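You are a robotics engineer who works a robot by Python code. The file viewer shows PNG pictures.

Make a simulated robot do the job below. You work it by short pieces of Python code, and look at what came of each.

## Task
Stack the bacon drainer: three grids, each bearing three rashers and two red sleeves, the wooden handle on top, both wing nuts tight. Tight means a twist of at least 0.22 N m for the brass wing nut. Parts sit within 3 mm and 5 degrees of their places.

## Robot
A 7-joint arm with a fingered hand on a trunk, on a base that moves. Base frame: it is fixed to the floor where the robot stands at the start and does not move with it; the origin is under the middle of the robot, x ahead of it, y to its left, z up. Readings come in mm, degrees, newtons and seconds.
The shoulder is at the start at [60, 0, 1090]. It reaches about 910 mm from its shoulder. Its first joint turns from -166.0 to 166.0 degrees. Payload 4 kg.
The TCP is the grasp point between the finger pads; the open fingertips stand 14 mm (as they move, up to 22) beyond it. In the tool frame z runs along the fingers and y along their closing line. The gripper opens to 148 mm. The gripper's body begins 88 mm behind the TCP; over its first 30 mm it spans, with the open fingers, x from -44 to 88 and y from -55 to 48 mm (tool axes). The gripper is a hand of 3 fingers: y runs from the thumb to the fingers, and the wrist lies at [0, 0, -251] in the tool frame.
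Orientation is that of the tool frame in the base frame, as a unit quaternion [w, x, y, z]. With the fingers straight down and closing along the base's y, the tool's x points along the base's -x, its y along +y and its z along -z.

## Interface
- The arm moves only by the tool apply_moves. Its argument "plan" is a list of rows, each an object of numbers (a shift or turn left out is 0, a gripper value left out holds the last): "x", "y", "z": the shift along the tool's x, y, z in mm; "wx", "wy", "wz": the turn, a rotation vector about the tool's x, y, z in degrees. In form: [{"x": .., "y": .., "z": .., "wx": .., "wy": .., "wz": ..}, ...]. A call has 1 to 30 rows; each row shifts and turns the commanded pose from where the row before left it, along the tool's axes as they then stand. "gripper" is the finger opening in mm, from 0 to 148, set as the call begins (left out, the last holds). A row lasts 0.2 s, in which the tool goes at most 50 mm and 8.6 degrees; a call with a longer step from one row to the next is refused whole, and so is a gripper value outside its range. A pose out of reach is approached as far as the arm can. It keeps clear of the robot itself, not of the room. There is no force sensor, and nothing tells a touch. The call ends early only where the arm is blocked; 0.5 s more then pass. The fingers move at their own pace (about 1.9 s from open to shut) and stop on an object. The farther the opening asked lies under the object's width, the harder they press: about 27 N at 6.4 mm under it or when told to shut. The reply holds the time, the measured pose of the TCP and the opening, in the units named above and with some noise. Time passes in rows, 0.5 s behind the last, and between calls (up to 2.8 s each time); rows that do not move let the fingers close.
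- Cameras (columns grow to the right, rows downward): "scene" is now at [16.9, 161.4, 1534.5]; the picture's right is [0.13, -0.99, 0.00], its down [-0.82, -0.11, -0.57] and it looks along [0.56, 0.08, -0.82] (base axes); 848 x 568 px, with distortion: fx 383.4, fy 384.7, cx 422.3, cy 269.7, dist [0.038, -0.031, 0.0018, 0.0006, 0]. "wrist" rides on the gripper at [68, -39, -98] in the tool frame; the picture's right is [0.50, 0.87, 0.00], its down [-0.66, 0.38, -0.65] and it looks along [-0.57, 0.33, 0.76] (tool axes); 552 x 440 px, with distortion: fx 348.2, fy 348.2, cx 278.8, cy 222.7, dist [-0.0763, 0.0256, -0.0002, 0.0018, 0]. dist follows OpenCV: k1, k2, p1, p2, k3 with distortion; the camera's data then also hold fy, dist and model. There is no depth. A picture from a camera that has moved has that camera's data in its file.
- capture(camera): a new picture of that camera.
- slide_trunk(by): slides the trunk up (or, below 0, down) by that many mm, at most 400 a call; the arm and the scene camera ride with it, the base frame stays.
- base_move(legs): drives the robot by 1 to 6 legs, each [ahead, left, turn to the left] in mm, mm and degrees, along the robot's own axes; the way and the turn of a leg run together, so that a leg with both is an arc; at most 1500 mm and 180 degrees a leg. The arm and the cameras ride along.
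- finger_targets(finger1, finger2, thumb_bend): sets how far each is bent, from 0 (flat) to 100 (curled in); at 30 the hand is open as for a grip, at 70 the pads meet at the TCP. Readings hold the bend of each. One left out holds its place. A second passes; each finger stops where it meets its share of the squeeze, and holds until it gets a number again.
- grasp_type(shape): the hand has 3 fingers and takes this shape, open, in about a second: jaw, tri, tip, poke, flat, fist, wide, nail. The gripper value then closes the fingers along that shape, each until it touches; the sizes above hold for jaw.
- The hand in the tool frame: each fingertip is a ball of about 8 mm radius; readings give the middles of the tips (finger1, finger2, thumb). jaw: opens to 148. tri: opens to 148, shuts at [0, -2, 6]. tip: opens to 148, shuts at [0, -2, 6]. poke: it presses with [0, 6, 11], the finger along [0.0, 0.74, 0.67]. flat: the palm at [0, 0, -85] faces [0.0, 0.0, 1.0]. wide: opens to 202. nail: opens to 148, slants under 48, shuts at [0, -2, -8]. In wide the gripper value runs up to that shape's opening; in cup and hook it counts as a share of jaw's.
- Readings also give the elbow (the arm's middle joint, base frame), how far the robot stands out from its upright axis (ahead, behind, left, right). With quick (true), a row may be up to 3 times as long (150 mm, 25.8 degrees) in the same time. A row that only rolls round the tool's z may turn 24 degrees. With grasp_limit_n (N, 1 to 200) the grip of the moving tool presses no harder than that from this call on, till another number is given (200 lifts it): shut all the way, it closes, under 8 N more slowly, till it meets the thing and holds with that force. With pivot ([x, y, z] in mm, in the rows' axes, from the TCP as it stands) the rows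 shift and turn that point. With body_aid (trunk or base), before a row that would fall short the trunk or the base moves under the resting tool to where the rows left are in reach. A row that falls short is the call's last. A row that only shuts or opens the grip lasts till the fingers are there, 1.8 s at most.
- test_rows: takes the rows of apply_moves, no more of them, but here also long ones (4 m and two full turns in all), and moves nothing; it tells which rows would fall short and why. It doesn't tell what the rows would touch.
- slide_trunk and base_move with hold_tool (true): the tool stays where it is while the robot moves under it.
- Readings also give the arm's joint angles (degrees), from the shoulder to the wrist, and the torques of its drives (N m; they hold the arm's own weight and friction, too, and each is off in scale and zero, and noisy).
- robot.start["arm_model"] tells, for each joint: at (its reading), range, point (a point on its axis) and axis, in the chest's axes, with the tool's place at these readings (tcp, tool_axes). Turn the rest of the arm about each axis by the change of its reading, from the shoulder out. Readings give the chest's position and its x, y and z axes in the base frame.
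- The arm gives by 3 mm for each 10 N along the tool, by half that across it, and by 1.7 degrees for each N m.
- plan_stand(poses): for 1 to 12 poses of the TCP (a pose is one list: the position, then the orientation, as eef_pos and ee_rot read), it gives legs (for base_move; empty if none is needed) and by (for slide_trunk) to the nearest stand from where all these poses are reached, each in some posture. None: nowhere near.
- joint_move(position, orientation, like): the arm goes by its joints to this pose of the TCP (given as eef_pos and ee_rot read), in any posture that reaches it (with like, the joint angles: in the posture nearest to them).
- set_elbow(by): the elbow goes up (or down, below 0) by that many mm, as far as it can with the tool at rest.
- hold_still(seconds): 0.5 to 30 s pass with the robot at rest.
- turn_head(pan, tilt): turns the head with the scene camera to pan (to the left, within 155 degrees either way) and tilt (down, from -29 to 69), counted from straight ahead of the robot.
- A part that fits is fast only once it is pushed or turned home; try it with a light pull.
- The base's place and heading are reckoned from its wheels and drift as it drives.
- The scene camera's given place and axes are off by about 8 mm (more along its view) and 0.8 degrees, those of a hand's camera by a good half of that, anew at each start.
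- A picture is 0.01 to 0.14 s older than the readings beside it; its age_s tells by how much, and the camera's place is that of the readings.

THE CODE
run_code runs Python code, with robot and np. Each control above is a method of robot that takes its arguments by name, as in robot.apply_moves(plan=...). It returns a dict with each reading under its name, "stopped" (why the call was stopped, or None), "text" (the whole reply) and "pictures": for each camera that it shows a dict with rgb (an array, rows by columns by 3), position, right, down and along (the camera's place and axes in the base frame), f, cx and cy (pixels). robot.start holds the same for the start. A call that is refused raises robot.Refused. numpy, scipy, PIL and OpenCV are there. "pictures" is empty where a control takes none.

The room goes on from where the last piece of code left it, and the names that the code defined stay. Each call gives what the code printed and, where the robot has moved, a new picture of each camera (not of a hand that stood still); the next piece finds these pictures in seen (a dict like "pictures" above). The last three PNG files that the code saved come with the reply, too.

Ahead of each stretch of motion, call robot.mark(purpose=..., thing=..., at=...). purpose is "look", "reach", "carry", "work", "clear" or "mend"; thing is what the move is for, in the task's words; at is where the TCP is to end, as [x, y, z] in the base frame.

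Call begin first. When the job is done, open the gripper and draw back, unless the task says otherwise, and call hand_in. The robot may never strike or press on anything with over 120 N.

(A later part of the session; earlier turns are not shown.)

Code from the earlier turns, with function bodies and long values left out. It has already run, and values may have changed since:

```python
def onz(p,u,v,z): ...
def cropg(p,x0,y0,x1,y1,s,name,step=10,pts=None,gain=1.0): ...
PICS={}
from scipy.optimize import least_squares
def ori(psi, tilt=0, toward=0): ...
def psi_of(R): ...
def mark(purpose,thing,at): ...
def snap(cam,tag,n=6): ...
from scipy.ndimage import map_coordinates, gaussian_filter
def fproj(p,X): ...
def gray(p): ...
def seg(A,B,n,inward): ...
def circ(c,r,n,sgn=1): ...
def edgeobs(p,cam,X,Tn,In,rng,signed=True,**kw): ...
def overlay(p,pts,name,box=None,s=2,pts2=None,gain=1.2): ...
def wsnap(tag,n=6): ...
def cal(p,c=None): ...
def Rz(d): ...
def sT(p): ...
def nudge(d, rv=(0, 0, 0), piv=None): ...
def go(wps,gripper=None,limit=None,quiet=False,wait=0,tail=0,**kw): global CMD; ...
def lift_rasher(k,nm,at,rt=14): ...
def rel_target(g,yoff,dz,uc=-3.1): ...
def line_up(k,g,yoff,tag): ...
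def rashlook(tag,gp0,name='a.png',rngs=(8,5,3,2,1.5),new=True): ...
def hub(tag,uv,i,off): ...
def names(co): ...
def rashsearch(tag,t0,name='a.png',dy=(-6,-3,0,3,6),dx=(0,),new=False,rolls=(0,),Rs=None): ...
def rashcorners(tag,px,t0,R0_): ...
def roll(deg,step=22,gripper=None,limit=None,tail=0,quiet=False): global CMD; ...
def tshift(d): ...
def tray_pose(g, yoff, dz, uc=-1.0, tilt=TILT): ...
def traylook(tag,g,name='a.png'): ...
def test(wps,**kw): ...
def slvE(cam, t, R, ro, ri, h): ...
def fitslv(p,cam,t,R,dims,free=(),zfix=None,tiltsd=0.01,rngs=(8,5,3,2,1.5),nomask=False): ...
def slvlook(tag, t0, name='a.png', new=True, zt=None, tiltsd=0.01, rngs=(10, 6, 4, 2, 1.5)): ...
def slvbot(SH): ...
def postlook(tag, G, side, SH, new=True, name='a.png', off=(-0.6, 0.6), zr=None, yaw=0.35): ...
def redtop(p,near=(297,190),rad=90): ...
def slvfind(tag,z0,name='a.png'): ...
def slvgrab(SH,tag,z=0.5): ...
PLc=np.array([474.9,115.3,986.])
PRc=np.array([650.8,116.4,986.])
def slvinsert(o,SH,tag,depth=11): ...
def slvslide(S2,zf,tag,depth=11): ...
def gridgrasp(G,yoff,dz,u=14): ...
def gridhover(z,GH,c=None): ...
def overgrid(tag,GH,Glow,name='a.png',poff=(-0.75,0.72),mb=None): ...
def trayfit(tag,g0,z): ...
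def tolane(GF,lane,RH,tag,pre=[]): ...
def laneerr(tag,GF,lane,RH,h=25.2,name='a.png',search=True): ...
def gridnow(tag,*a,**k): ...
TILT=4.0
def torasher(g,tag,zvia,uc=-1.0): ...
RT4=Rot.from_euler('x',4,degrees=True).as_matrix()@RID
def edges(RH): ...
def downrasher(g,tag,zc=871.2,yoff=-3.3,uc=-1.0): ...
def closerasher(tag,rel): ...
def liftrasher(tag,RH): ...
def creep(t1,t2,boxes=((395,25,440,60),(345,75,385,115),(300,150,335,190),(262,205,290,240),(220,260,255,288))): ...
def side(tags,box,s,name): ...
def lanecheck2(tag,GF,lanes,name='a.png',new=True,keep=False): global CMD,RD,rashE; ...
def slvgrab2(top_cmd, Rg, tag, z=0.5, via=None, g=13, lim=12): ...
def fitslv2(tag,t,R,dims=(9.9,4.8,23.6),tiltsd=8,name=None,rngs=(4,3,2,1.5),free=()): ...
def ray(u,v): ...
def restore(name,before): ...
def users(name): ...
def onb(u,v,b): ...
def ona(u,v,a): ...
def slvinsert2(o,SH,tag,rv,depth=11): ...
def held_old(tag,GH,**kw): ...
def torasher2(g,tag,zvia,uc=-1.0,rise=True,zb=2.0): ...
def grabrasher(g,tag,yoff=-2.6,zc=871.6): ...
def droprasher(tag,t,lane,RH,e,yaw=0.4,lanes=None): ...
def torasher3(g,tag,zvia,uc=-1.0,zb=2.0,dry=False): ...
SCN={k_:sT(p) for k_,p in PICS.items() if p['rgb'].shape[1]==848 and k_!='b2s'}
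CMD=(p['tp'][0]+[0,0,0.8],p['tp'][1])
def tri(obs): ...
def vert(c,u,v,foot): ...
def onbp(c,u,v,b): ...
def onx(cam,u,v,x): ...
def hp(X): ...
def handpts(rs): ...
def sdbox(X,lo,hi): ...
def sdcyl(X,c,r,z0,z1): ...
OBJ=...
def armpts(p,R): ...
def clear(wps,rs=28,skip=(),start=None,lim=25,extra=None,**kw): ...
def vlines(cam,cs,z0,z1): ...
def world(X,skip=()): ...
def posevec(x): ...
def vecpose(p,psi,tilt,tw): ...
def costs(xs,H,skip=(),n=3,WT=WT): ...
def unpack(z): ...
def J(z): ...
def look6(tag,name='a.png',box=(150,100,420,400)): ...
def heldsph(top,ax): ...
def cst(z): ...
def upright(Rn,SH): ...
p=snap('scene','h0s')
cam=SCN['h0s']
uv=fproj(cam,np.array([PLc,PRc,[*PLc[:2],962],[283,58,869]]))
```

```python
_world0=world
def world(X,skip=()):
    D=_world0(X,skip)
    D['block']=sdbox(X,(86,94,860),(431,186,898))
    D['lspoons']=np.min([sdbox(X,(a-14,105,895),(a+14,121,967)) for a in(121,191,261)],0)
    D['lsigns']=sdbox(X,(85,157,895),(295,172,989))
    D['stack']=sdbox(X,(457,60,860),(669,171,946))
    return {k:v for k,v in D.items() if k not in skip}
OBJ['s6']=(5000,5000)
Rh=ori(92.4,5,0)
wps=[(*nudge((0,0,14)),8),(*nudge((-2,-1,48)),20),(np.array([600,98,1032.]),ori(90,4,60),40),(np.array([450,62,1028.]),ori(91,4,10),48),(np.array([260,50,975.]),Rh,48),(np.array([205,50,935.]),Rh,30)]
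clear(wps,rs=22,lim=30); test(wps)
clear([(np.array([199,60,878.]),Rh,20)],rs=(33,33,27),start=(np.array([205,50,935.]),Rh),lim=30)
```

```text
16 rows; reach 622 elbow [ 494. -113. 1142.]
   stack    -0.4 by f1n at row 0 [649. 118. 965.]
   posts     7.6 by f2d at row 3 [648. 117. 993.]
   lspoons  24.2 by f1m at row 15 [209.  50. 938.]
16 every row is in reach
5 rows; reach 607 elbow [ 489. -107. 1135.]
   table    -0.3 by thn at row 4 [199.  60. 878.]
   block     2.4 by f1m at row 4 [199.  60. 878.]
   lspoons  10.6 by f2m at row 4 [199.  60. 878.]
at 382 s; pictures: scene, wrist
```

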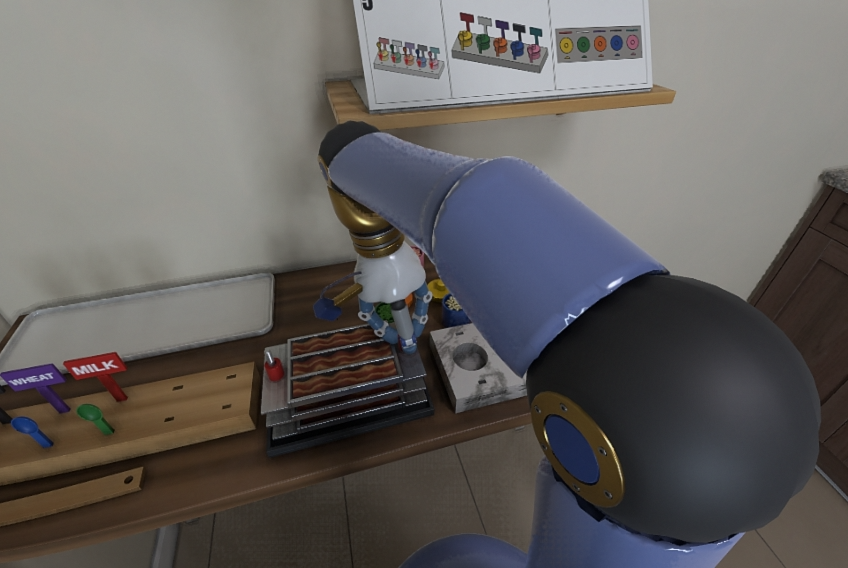

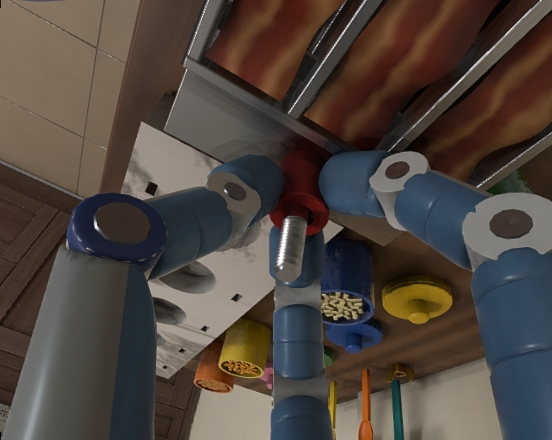

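```python
mark('clear','red sleeve',CMD[0]+[-2,-1,48])
r=go(wps[:2],gripper=29,wait=1,quiet=True,blend=8)
mark('reach','wooden handle',(199,58,878))
r=go(wps[2:],gripper=52,tail=1)
p=wsnap('h1'); cropg(p,0,0,552,440,2,'a.png',step=20)
```

```text
t 387.4 T [204.22  48.81 933.6 ] psi 92.11 zax [0.0005, 0.0843, -0.9964] gap 51.3 stop None
   q [-69.2, 36.5, -8.8, 52.1, 0.9, 89.3, 63.5] tq [0.72, -19.47, -0.21, -6.96, -0.04, -0.13, -0.06] elbow [ 488.3  -125.19 1138.7 ] tips [[29.3, 16.2, 6.1], [-30.2, 16.9, 5.8], [0.8, -33.9, 5.6]]
   rows 14 camTCP [204.68  47.45 933.72] err [-0.32 -2.55 -1.28] rot err [-0.09 -0.11  0.25]
at 387 s; pictures: scene, wrist, a.png
```

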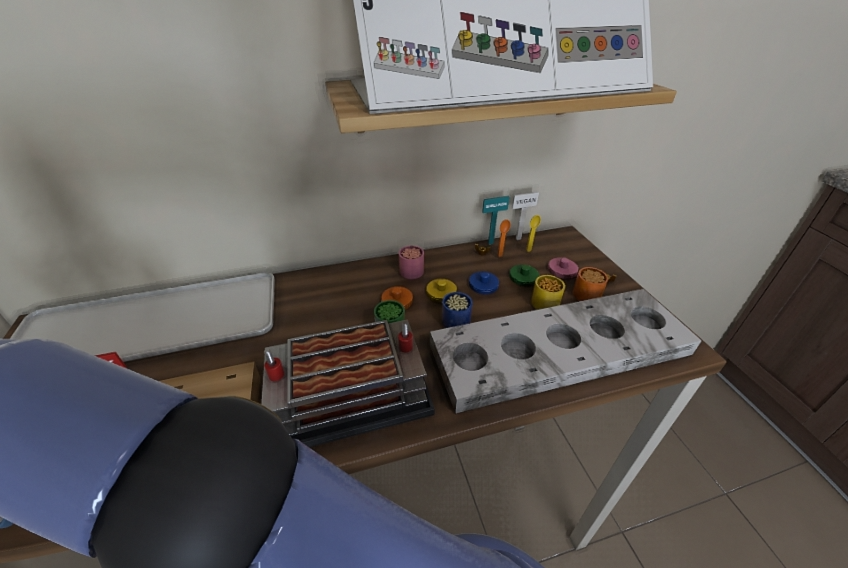

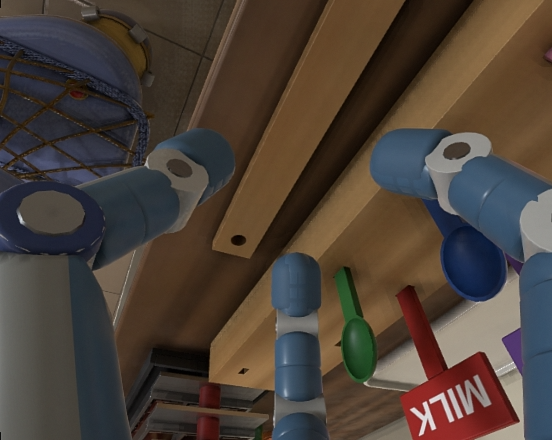

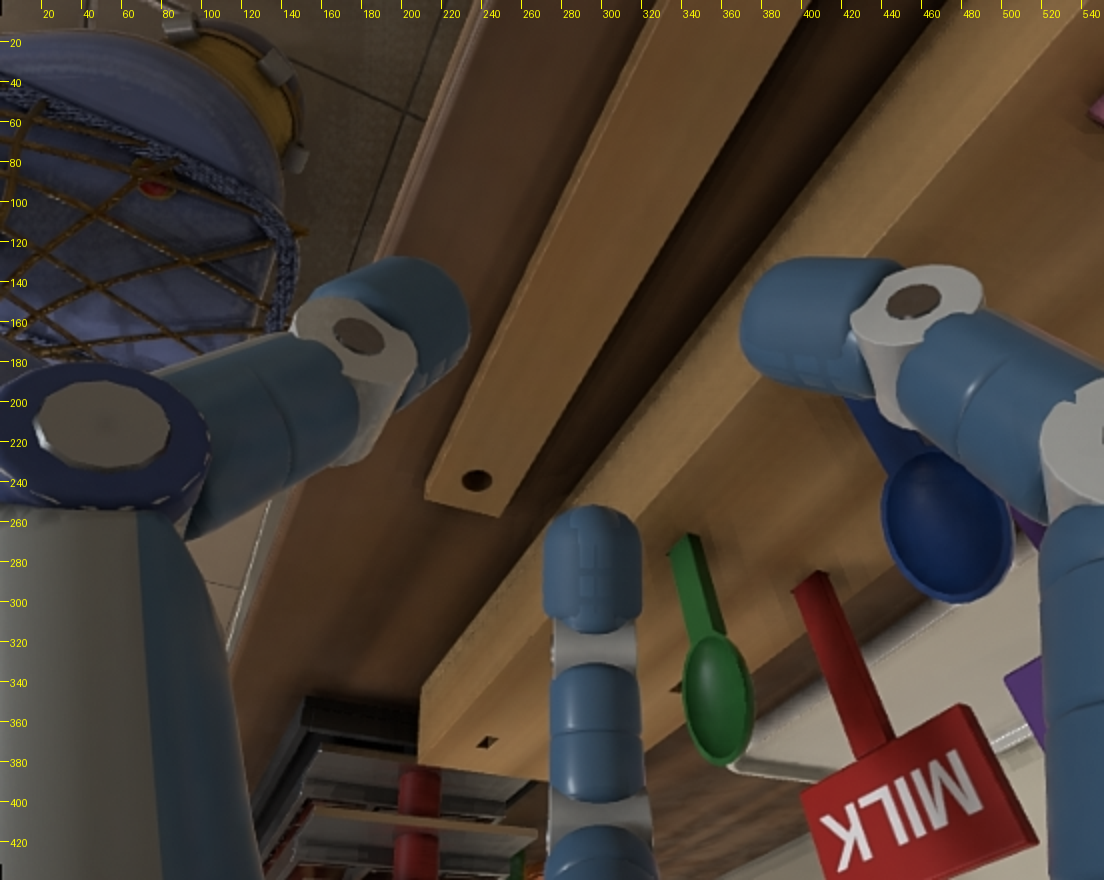

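```python
ps=snap('scene','h1s',10); SCN['h1s']=sT(ps)
cropg(ps,460,180,640,320,6,'c.png',step=10,gain=1.3)
p=PICS['h1']; cropg(p,195,130,315,270,8,'a.png',step=10,gain=1.5); cropg(p,250,0,410,140,7,'b.png',step=10,gain=1.5)
```

```text
at 387 s; pictures: c.png, a.png, b.png
```

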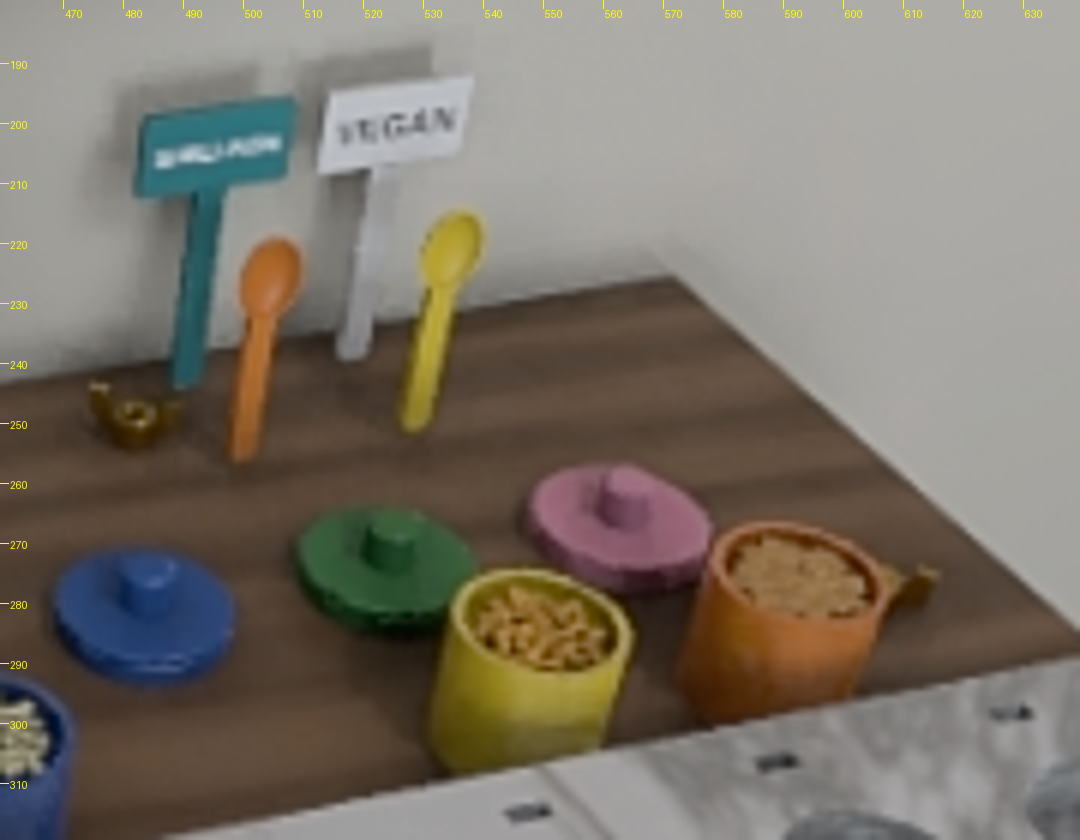

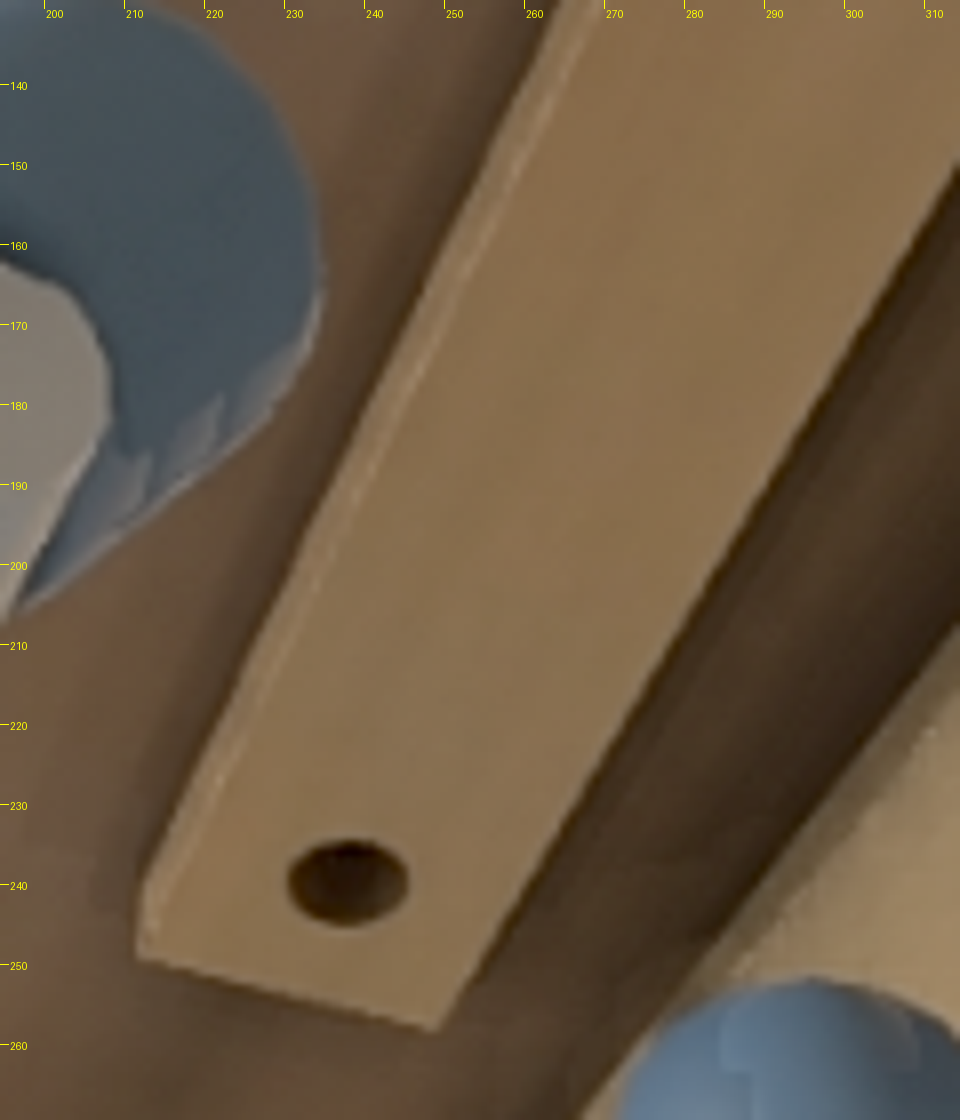

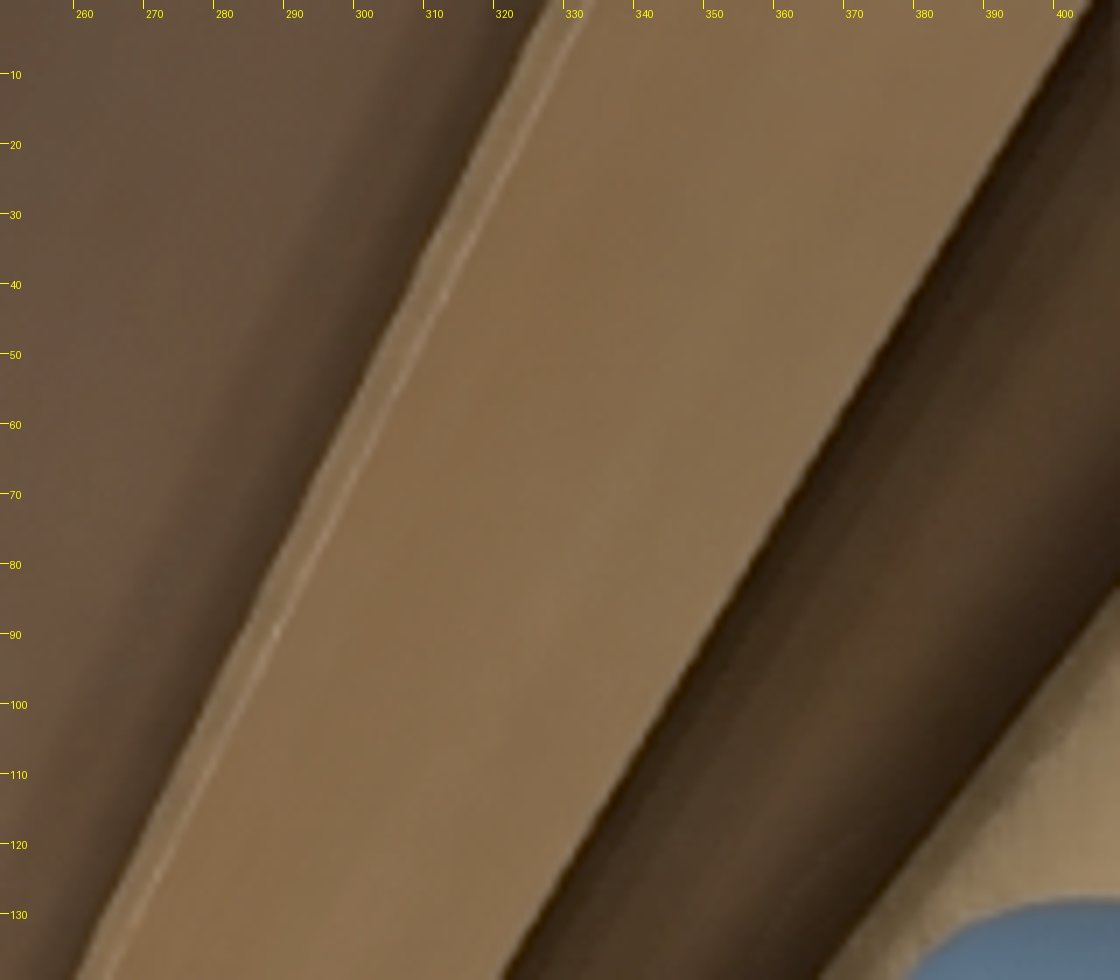

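```python
def hndE(L,W,H,rh,x0=-70):
    # origin: centre of the top face; x toward +a
    return np.vstack([seg((x0,W,0),(L-1,W,0),50,(0,-1,0)),seg((x0,-W,-H),(L-1,-W,-H),50,(0,1,0)),seg((L,-W+1,0),(L,W-1,0),12,(-1,0,0)),circ((88,0,0),rh,24),seg((L,-W,-H+1.5),(L,-W,-1),3,(0,1,0))])
def ridge(p,cam,X,T,rng=2):
    g=gray(p).mean(-1); uv=fproj(cam,X); tg=fproj(cam,X+.2*T)-uv; tg/=np.linalg.norm(tg,axis=1)[:,None]; n=np.stack([-tg[:,1],tg[:,0]],1); s=np.arange(-rng,rng+.01,.1)
    pr=sum(map_coordinates(g,[(uv[:,1:2]+s*n[:,1:2]+o*tg[:,1:2]),(uv[:,0:1]+s*n[:,0:1]+o*tg[:,0:1])],order=3,mode='nearest',prefilter=False) for o in range(-3,4))
    i=pr.argmax(1); ok=(i>1)&(i<len(s)-2)&(uv[:,1]>4)&(uv[:,1]<435); return uv+s[i][:,None]*n,n,ok
p=PICS['h1']; cam=cal(p)
hole=onz(cam,238,239.8,870); print(hole,onz(cam,211.5,249,870),onz(cam,249,258.3,870),onz(cam,405,0,870),onz(cam,334,0,870))
def fith(p,cam,x,zt,rngs=(5,3,2,1.5)):
    for rng in rngs:
        def mdl(x):
            E=hndE(*x[3:7]); R=Rz(x[2]); t=np.array([x[0],x[1],zt+x[5]]); Rg=seg((-50,-x[4]+.3,-.3),(x[3]-3,-x[4]+.3,-.3),40,(0,1,0))
            return E[:,:3]@R.T+t,E[:,3:6]@R.T,E[:,6:]@R.T,Rg[:,:3]@R.T+t,Rg[:,3:6]@R.T
        X,T,I,Xr,Tr=mdl(x); q,n,ok=edgeobs(p,cam,X,T,I,rng,True,usemask=False); q2,n2,ok2=ridge(p,cam,Xr,Tr,max(rng,2))
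        def res(x):
            X,_,_,Xr,_=mdl(x); return np.r_[(((fproj(cam,X)-q)*n).sum(1))[ok],(((fproj(cam,Xr)-q2)*n2).sum(1))[ok2]]/0.4
        so=least_squares(res,x,loss='cauchy'); x=so.x
    X,_,_,Xr,_=mdl(x); return x,np.median(np.abs(so.fun))*.4,ok.sum(),ok2.sum(),np.vstack([X,Xr])
yw=2.4; c0=hole[:2]-88*np.array([np.cos(np.radians(yw)),np.sin(np.radians(yw))])
for zt in(860,858):
    x,med,n1,n2,X=fith(p,cam,np.array([*c0,yw,102,13,10,4.7]),zt); print(x,med,n1,n2)
overlay(p,fproj(cam,X),'a.png',(195,0,415,270),4)
```

```text
[284.3   59.42 870.  ] [298.43  47.67 870.  ] [297.18  72.71 870.  ] [138.31  64.51 870.  ] [151.35  40.14 870.  ]
[199.34  56.03   3.04 101.72  12.94   7.06   4.66] 0.0481842826509328 129 39
[201.15  56.8    3.04 101.89  13.09   7.16   4.72] 0.049345539767017256 129 40
at 387 s; pictures: a.png
```

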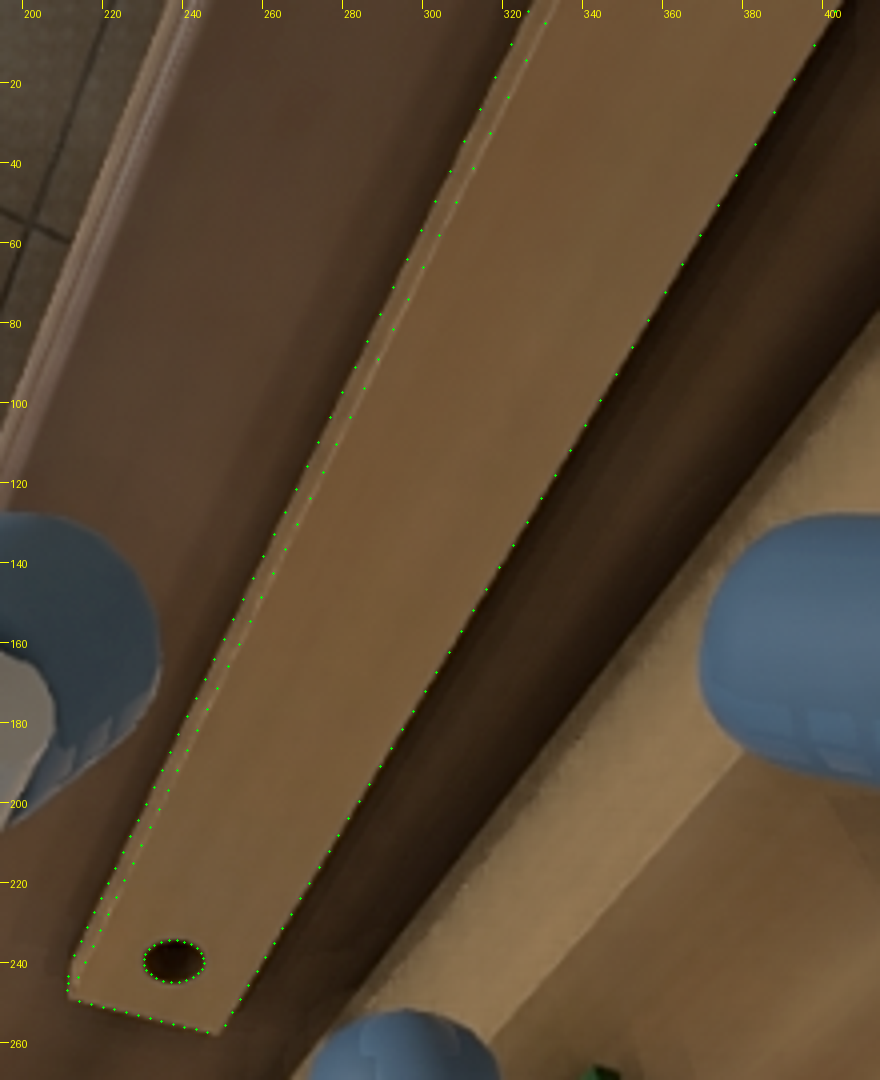

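```python
import linecache,re
ks=sorted([k for k in linecache.cache if re.match(r'code\d+$',k)],key=lambda k:int(k[4:]))
print(TILT)
p=PICS['h1']; cam=cal(p)
# block's front edges and spoons
print('block bottom',onz(cam,464,0,859.5),onz(cam,285,246,859.5),'top',onz(cam,534,0,897),onz(cam,317,259,897))
print('spoon feet',onz(cam,341,272,897),onz(cam,405,290,897))
```

```text
4.0
block bottom [125.77  91.51 859.5 ] [287.18  94.86 859.5 ] top [118.44  90.77 897.  ] [255.33  93.29 897.  ]
spoon feet [259.51 112.26 897.  ] [258.73 161.23 897.  ]
at 387 s; pictures: none, as the robot has not moved
```

```python
print([k for k in PICS if k.startswith(('r2','r3','p2','p3','r4','r5','r1'))])
for tag in['r3c','r3d','p3','p3b','r2c','r2d','r2e','p2','p2b']:
    if tag in PICS:
        print(tag,PICS[tag]['rd']['t'],PICS[tag]['rd']['fingertips'])
        try:
            RH_=rashsearch(tag,np.array([-1,2,11.]),dy=(-2,0,2),new=False,Rs=RT4,rolls=(0,4,-4),name=None); edges(RH_)
        except Exception as e: print('err',e)
side(['r2c','r2d','p2b'],(150,60,480,330),2,'a.png')
```

```text
['r5a', 'r5b', 'r5c', 'r5xc', 'r5d', 'r4a', 'r4b', 'r4c', 'r4xc', 'r4d', 'r3a', 'r3b', 'r3c', 'r3d', 'p3', 'p3b', 'p3c', 'r2a', 'r2b', 'r2c', 'r2d', 'r2e', 'p2', 'p2b', 'p2c', 'r1a', 'r1b', 'r1c', 'r1d']
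r3c 289.5 [[27.8, 17.4, 6.7], [-29.4, 16.5, 6.0], [-0.1, -20.0, 8.9]]
rasher in tool [-0.48  0.36 11.16] axis [-1.0, -0.006, 0.003] roll 4.8 inl 53 {'med': 0.2942931395797113, 'n': 71, 'sd': array([0.05, 0.16, 0.38, 0.84, 0.37, 0.19])}
   finger-side edge [27.93 12.49 12.07] [-28.06  12.16  12.26] thumb-side [  0.07 -11.59  10.16]
r3d 291.4 [[28.1, 17.4, 5.8], [-29.1, 17.9, 5.5], [0.2, -18.3, 10.8]]
rasher in tool [-0.48  2.44 13.58] axis [-1.0, -0.002, 0.003] roll 3.8 inl 48 {'med': 0.262749261399217, 'n': 63, 'sd': array([0.05, 0.25, 0.45, 0.93, 0.42, 0.21])}
   finger-side edge [27.98 14.46 14.27] [-28.02  14.36  14.47] thumb-side [ 0.02 -9.54 12.78]
p3 295.7 [[28.1, 17.4, 5.8], [-29.1, 17.9, 5.5], [0.2, -18.3, 10.8]]
rasher in tool [-0.61  1.63 13.87] axis [-1.0, -0.005, 0.003] roll 0.1 inl 52 {'med': 0.18982906150025472, 'n': 65, 'sd': array([0.05, 0.16, 0.41, 0.62, 0.4 , 0.18])}
   finger-side edge [27.94 13.77 13.82] [-28.06  13.5   13.97] thumb-side [  0.06 -10.36  13.84]
p3b 296.8 [[28.1, 17.4, 5.8], [-29.1, 17.9, 5.5], [0.2, -18.3, 10.8]]
rasher in tool [-0.67  1.52 13.3 ] axis [-1.0, 0.002, 0.013] roll 0.2 inl 50 {'med': 0.18951878557984242, 'n': 68, 'sd': array([0.04, 0.13, 0.32, 0.58, 0.3 , 0.13])}
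   finger-side edge [28.03 13.46 12.98] [-27.97  13.59  13.68] thumb-side [ -0.03 -10.48  13.25]
r2c 306.0 [[28.9, 17.9, 6.1], [-28.1, 18.3, 6.5], [0.2, -18.3, 9.3]]
rasher in tool [-2.15  1.86 12.3 ] axis [-1.0, -0.005, 0.003] roll 4.1 inl 58 {'med': 0.20879036469647191, 'n': 80, 'sd': array([0.03, 0.11, 0.29, 0.47, 0.27, 0.12])}
   finger-side edge [27.94 13.97 13.08] [-28.05  13.7   13.23] thumb-side [  0.05 -10.1   11.43]
r2d 307.6 [[29.2, 20.9, 6.8], [-28.5, 20.3, 7.3], [-0.8, -13.0, 6.3]]
rasher in tool [-2.18  6.23 11.19] axis [-1.0, -0.006, 0.006] roll 11.9 inl 48 {'med': 0.09373073234402984, 'n': 62, 'sd': array([0.03, 0.15, 0.28, 0.32, 0.25, 0.12])}
   finger-side edge [27.94 18.16 13.46] [-28.05  17.82  13.82] thumb-side [ 0.05 -5.5   8.71]
r2e 310.1 [[29.2, 20.9, 6.8], [-28.5, 20.3, 7.3], [-0.8, -13.0, 6.3]]
rasher in tool [-2.29  6.44 11.28] axis [-1.0, -0.003, 0.007] roll 13.0 inl 45 {'med': 0.11125425522059446, 'n': 56, 'sd': array([0.03, 0.17, 0.32, 0.38, 0.29, 0.13])}
   finger-side edge [27.98 18.24 13.75] [-28.02  18.04  14.15] thumb-side [ 0.02 -5.25  8.57]
p2 313.6 [[29.2, 20.9, 6.8], [-28.5, 20.3, 7.3], [-0.8, -13.0, 6.3]]
rasher in tool [-2.35  6.52 11.19] axis [-1.0, -0.003, 0.006] roll 12.8 inl 62 {'med': 0.1770591999806201, 'n': 72, 'sd': array([0.03, 0.14, 0.29, 0.36, 0.27, 0.13])}
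   finger-side edge [27.98 18.31 13.65] [-28.02  18.16  14.01] thumb-side [ 0.02 -5.17  8.52]
p2b 314.6 [[29.2, 20.9, 6.8], [-28.5, 20.3, 7.3], [-0.8, -13.0, 6.3]]
rasher in tool [-2.32  6.64 11.36] axis [-1.0, -0.003, 0.004] roll 12.9 inl 58 {'med': 0.18271065086247948, 'n': 67, 'sd': array([0.03, 0.18, 0.34, 0.4 , 0.3 , 0.14])}
   finger-side edge [27.98 18.43 13.92] [-28.02  18.27  14.13] thumb-side [ 0.02 -5.05  8.68]
at 387 s; pictures: a.png
```

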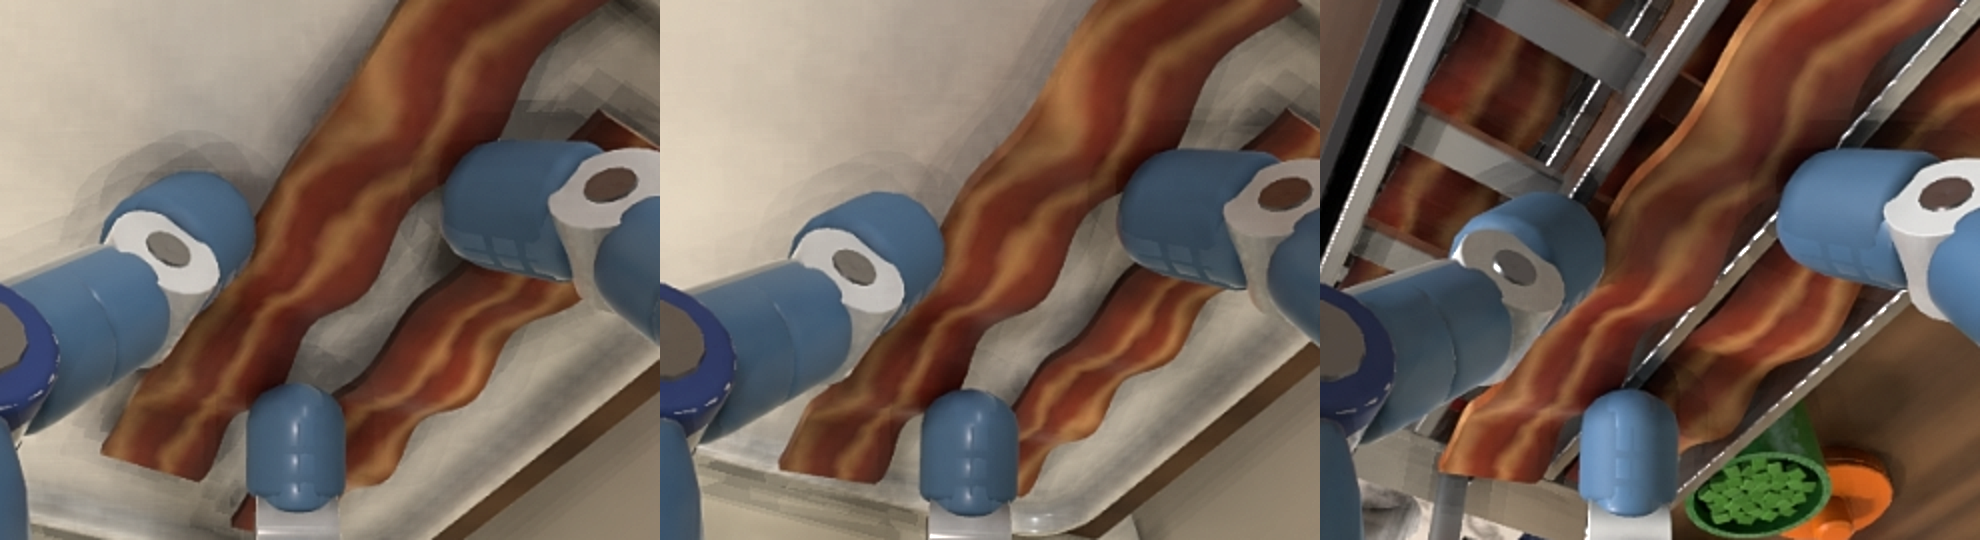

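```python
print([k for k in PICS if k.startswith('R8')])
for k in['R8d','R8e','R8f','R8g','R8h','R8i']:
    if k in PICS: rd=PICS[k]['rd']; print(k,rd['t'],rd['shape'],rd['finger_gap'],rd['fingertips'],rd['bend'],PICS[k]['tp'][0] if 'tp' in PICS[k] else None)
hub('R8e',(142,151.3),2,9.3); hub('R8e',(465,164),0,9.3)
hub('R8b2',(203,177),2,9.3); hub('R8b2',(467.5,145.3),0,9.3); hub('R8c',(232,187),2,9.3); hub('W4',(154.6,158.3),2,9.3); hub('W4',(483,141.7),0,9.3); hub('W3',(95,134.5),2,9.3)
side(['R8g','R8h'],(60,20,552,400),2,'a.png'); side(['R8i','R8e'],(60,20,552,400),2,'b.png')
```

```text
['R8a', 'R8b', 'R8c', 'R8a2', 'R8a3', 'R8a4', 'R8b2', 'R8d', 'R8e', 'R8f', 'R8g', 'R8h', 'R8i', 'R8j']
R8d 60.1 fingers 33.5 [[32.7, 18.8, 5.8], [-33.1, 18.8, 5.6], [0.2, -16.4, 6.9]] [54.0, 54.0, 66.0] [407.64 354.11 914.17]
R8e 63.6 nail 45.6 [[23.7, 14.2, -9.0], [-24.9, 14.4, -9.0], [0.3, -31.2, -6.9]] [63.0, 64.0, 50.0] [409.43 353.95 915.69]
R8f 65.0 nail 46.1 [[25.8, 14.9, -8.1], [-24.7, 15.3, -7.9], [-0.1, -30.4, -7.9]] [62.0, 62.0, 50.0] [398.41 374.97 880.31]
R8g 66.4 nail 43.1 [[25.8, 14.9, -8.1], [-24.7, 15.3, -7.9], [-0.5, -29.5, -8.4]] [62.0, 62.0, 51.0] [394.91 373.96 865.51]
R8h 67.5 nail 28.5 [[17.1, 10.0, -8.4], [-14.2, 9.5, -8.7], [0.2, -28.2, -7.8]] [69.0, 70.0, 52.0] [395.99 374.64 867.23]
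R8i 69.0 nail 23.3 [[8.1, 3.9, -6.7], [-5.7, 1.7, -7.1], [-0.1, -31.6, -7.6]] [74.0, 75.0, 49.0] [394.42 375.38 890.28]
R8e 2 joint r 50.4 z -17.1 len 21.8 alpha 62
R8e 0 joint r 47.2 z -19.7 len 22.3 alpha 61
R8b2 2 joint r 35.1 z -16.4 len 24.6 alpha 22
R8b2 0 joint r 50.3 z -13.5 len 23.8 alpha 33
R8c 2 joint r 27.3 z -15.2 len 24.7 alpha 26
W4 2 joint r 47.2 z -17.6 len 23.4 alpha 14
W4 0 joint r 53.5 z -14.6 len 24.2 alpha 29
W3 2 joint r 60.8 z -18.6 len 24.6 alpha 1
at 387 s; pictures: a.png, b.png
```

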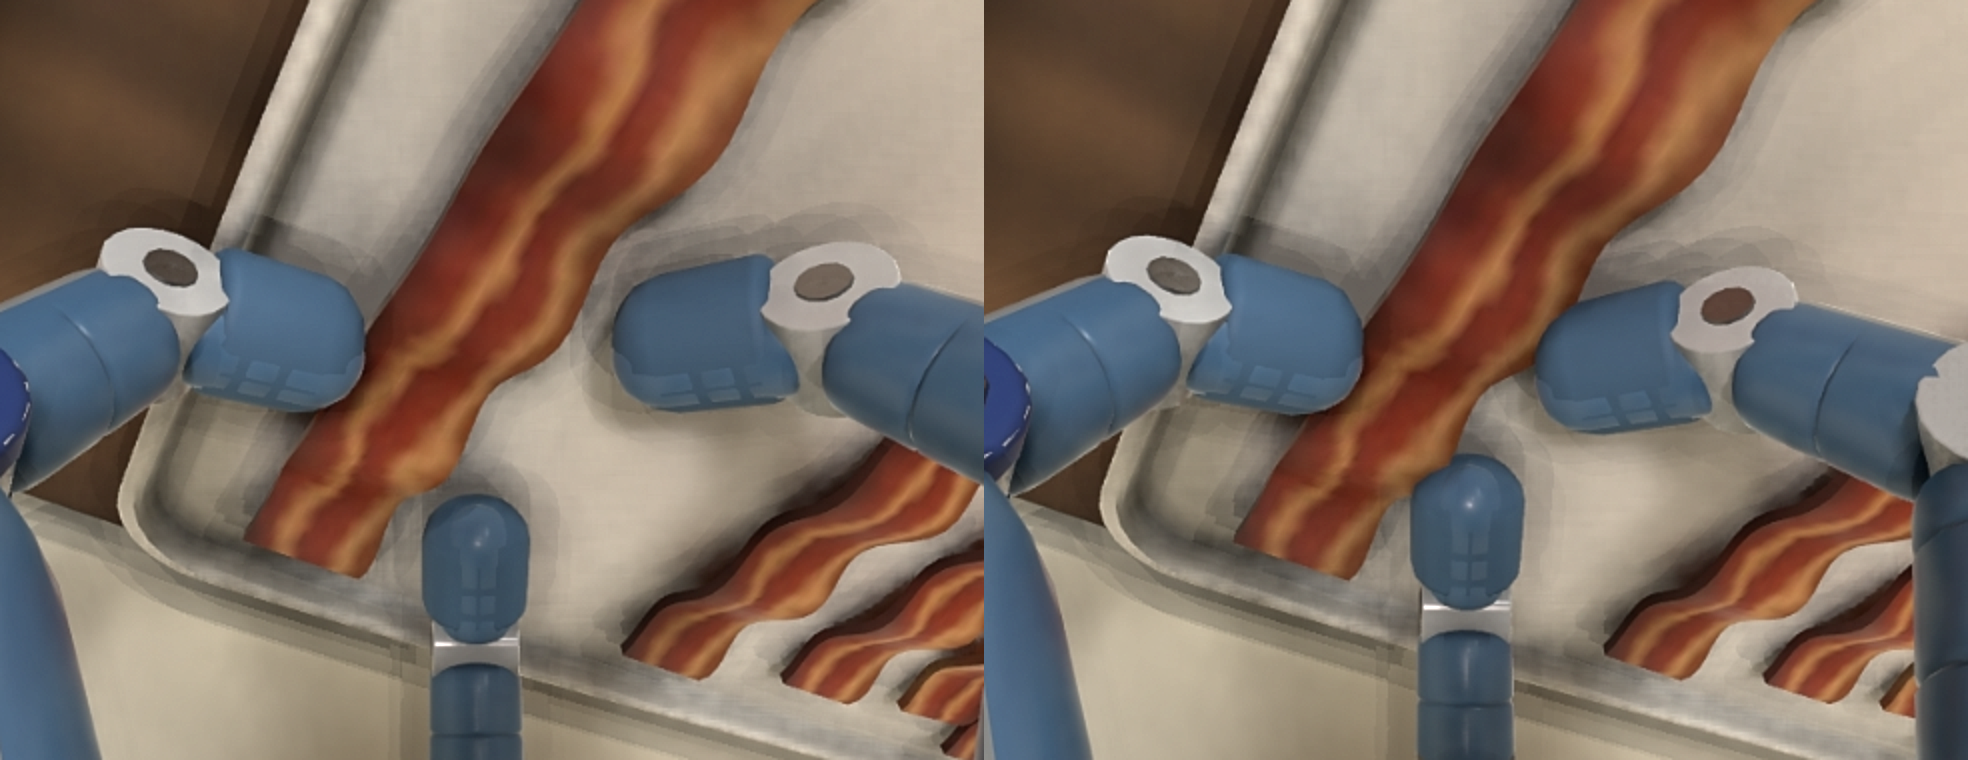

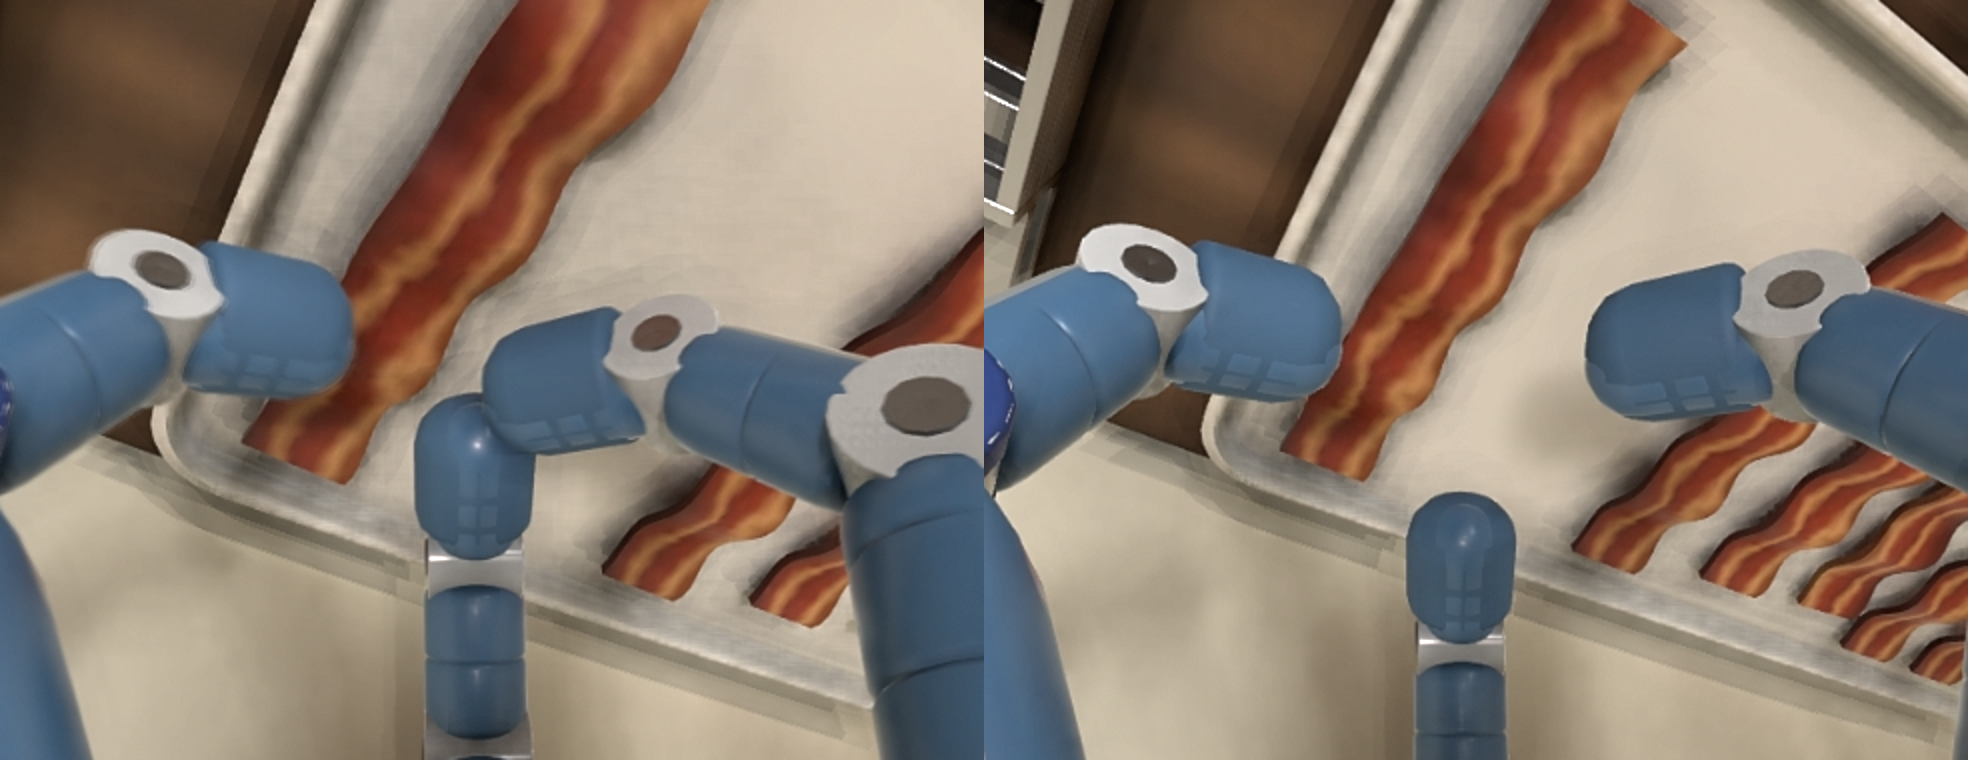

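```python
p=PICS['h1']; cam=cal(p); print(cam['position'])
A=np.arange(120,330,10.)
P1=np.vstack([np.c_[A,np.full(len(A),b),np.full(len(A),859.5)] for b in(5,10,15)])
overlay(p,fproj(cam,P1),'a.png',(170,0,270,140),8,gain=1.5)
g=gray(p).mean(-1)
for a0,a1 in[(145,175),(185,215)]:
    bs=np.arange(2,20,0.5); pr=[]
    for b in bs:
        uv=fproj(cam,np.c_[np.linspace(a0,a1,30),np.full(30,b),np.full(30,859.5)]); pr.append(map_coordinates(g,[uv[:,1],uv[:,0]],order=1).mean())
    print(a0,[(float(b),int(v)) for b,v in zip(bs,pr)])
```

```text
[ 143.29   -0.61 1018.32]
145 [(2.0, 3), (2.5, 4), (3.0, 4), (3.5, 3), (4.0, 4), (4.5, 6), (5.0, 6), (5.5, 6), (6.0, 6), (6.5, 7), (7.0, 7), (7.5, 7), (8.0, 8), (8.5, 16), (9.0, 16), (9.5, 14), (10.0, 15), (10.5, 20), (11.0, 17), (11.5, 15), (12.0, 13), (12.5, 12), (13.0, 11), (13.5, 11), (14.0, 11), (14.5, 13), (15.0, 13), (15.5, 13), (16.0, 13), (16.5, 15), (17.0, 15), (17.5, 15), (18.0, 15), (18.5, 15), (19.0, 16), (19.5, 16)]
185 [(2.0, 42), (2.5, 42), (3.0, 39), (3.5, 31), (4.0, 35), (4.5, 44), (5.0, 45), (5.5, 44), (6.0, 44), (6.5, 43), (7.0, 43), (7.5, 42), (8.0, 45), (8.5, 66), (9.0, 86), (9.5, 82), (10.0, 73), (10.5, 76), (11.0, 78), (11.5, 73), (12.0, 67), (12.5, 56), (13.0, 48), (13.5, 46), (14.0, 46), (14.5, 46), (15.0, 46), (15.5, 47), (16.0, 47), (16.5, 48), (17.0, 48), (17.5, 49), (18.0, 49), (18.5, 49), (19.0, 49), (19.5, 49)]
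at 387 s; pictures: a.png
```

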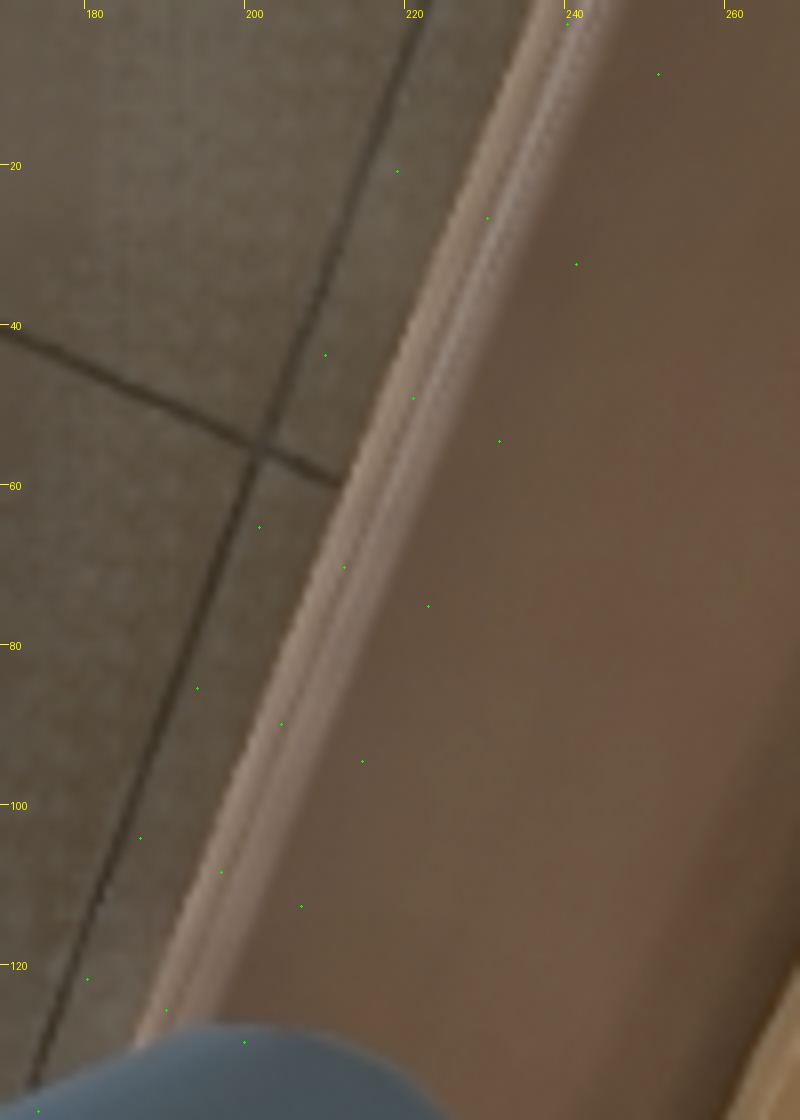

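```python
HD=(101.75,12.9,7.05,4.66)
def hfit(tag,x0,new=True,name='a.png',rngs=(8,5,3,2,1.5),box=(150,0,500,400)):
    # handle lying level: returns (a,b,ztop,yaw) in the camera's table frame
    p=wsnap(tag) if new else PICS[tag]; cam=cal(p); E=hndE(*HD,x0=-45); x=np.array(x0,float); gray(p)
    for rng in rngs:
        R=Rz(x[3]); q,n,ok=edgeobs(p,cam,E[:,:3]@R.T+x[:3],E[:,3:6]@R.T,E[:,6:]@R.T,rng,True,minc=2)
        so=least_squares(lambda x:(((fproj(cam,E[:,:3]@Rz(x[3]).T+x[:3])-q)*n).sum(1))[ok]/max(.4,rng/5),x,loss='cauchy'); x=so.x
    tp,Rt=p['tp']; print('handle',x,'n',ok.sum(),'med %.2f'%(np.median(np.abs(so.fun))*.4),'in tool',Rt.T@(x[:3]-tp),'camTCP-CMD',tp-CMD[0])
    tips=np.array(p['rd']['fingertips'])@Rt.T+tp; print('   tips in handle frame',((tips-x[:3])@Rz(x[3])).round(1).tolist())
    if name: overlay(p,fproj(cam,E[:,:3]@Rz(x[3]).T+x[:3])[ok],name,box,3)
    return x
HP=hfit('h1',(198.5,55.7,868,3.04),new=False,name=None)
def hpose(HP,psi,c=1.2,h=1.0,th=11,yf=29.):
    Rt=ori(psi,th,psi-90); P_=HP[:3]+Rz(HP[3])@[0,13+7.4+c,3.0+h]; return P_-Rt@[0,yf,6],Rt
tg,tR=hpose(HP,92.2); print(tg,tR[:,2],psi_of(tR)); print('thumb',tg+tR@[0,-58,6])
wps=[(tg+[0,-3,30],tR,16),(tg+[0,0,13],tR,9)]
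clear(wps,rs=58,lim=20)
```

```text
handle [198.97  55.88 867.42   3.05] n 139 med 0.05 in tool [ 5.9   2.51 66.77] camTCP-CMD [-0.32 -2.55 -1.28]
   tips in handle frame [[-22.4, 10.5, 61.7], [36.9, 5.8, 61.9], [1.4, -41.8, 57.8]]
[196.69  47.86 871.77] [ 0.01  0.19 -0.98] 92.2
thumb [194.55  -7.89 854.82]
6 rows; reach 597 elbow [ 493. -126. 1146.]
   table    -1.7 by thn at row 5 [197.  48. 885.]
   block     5.9 by f1d at row 5 [197.  48. 885.]
   lspoons  14.6 by f1m at row 1 [202.  48. 924.]
at 387 s; pictures: none, as the robot has not moved
```

```python
OF2=np.array([-0.3,-1.5,-1.0])
wps=[(tg+[0,-3,30]-OF2,tR,16),(tg+[0,-0.5,13]-OF2,tR,9)]
mark('reach','wooden handle',tg)
r=go(wps,gripper=100,limit=9,tail=1)
HP2=hfit('h2',HP)
p=PICS['h2']; cam=cal(p); cropg(p,0,0,552,440,2,'b.png',step=20,gain=1.3)
```

```text
t 389.0 T [195.39  47.37 886.  ] psi 92.22 zax [0.0034, 0.192, -0.9814] gap 100.2 stop None
   q [-75.3, 35.5, -13.3, 63.7, -2.4, 76.9, 66.6] tq [0.56, -18.82, -0.77, -7.07, -0.16, -0.15, -0.05] elbow [ 487.3  -147.77 1143.6 ] tips [[49.5, 29.1, 6.5], [-50.0, 28.0, 5.4], [-0.3, -57.9, 6.7]]
   rows 7 camTCP [196.98  47.43 883.91] err [-0.   -1.43 -1.87] rot err [0.03 0.19 0.1 ]
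handle [198.22  56.34 866.56   3.02] n 139 med 0.06 in tool [-0.97  5.47 18.74] camTCP-CMD [-0.   -1.43 -1.87]
   tips in handle frame [[-48.3, 25.3, 16.7], [50.6, 15.1, 17.2], [-6.4, -64.2, -0.3]]
at 389 s; pictures: scene, wrist, a.png, b.png
```

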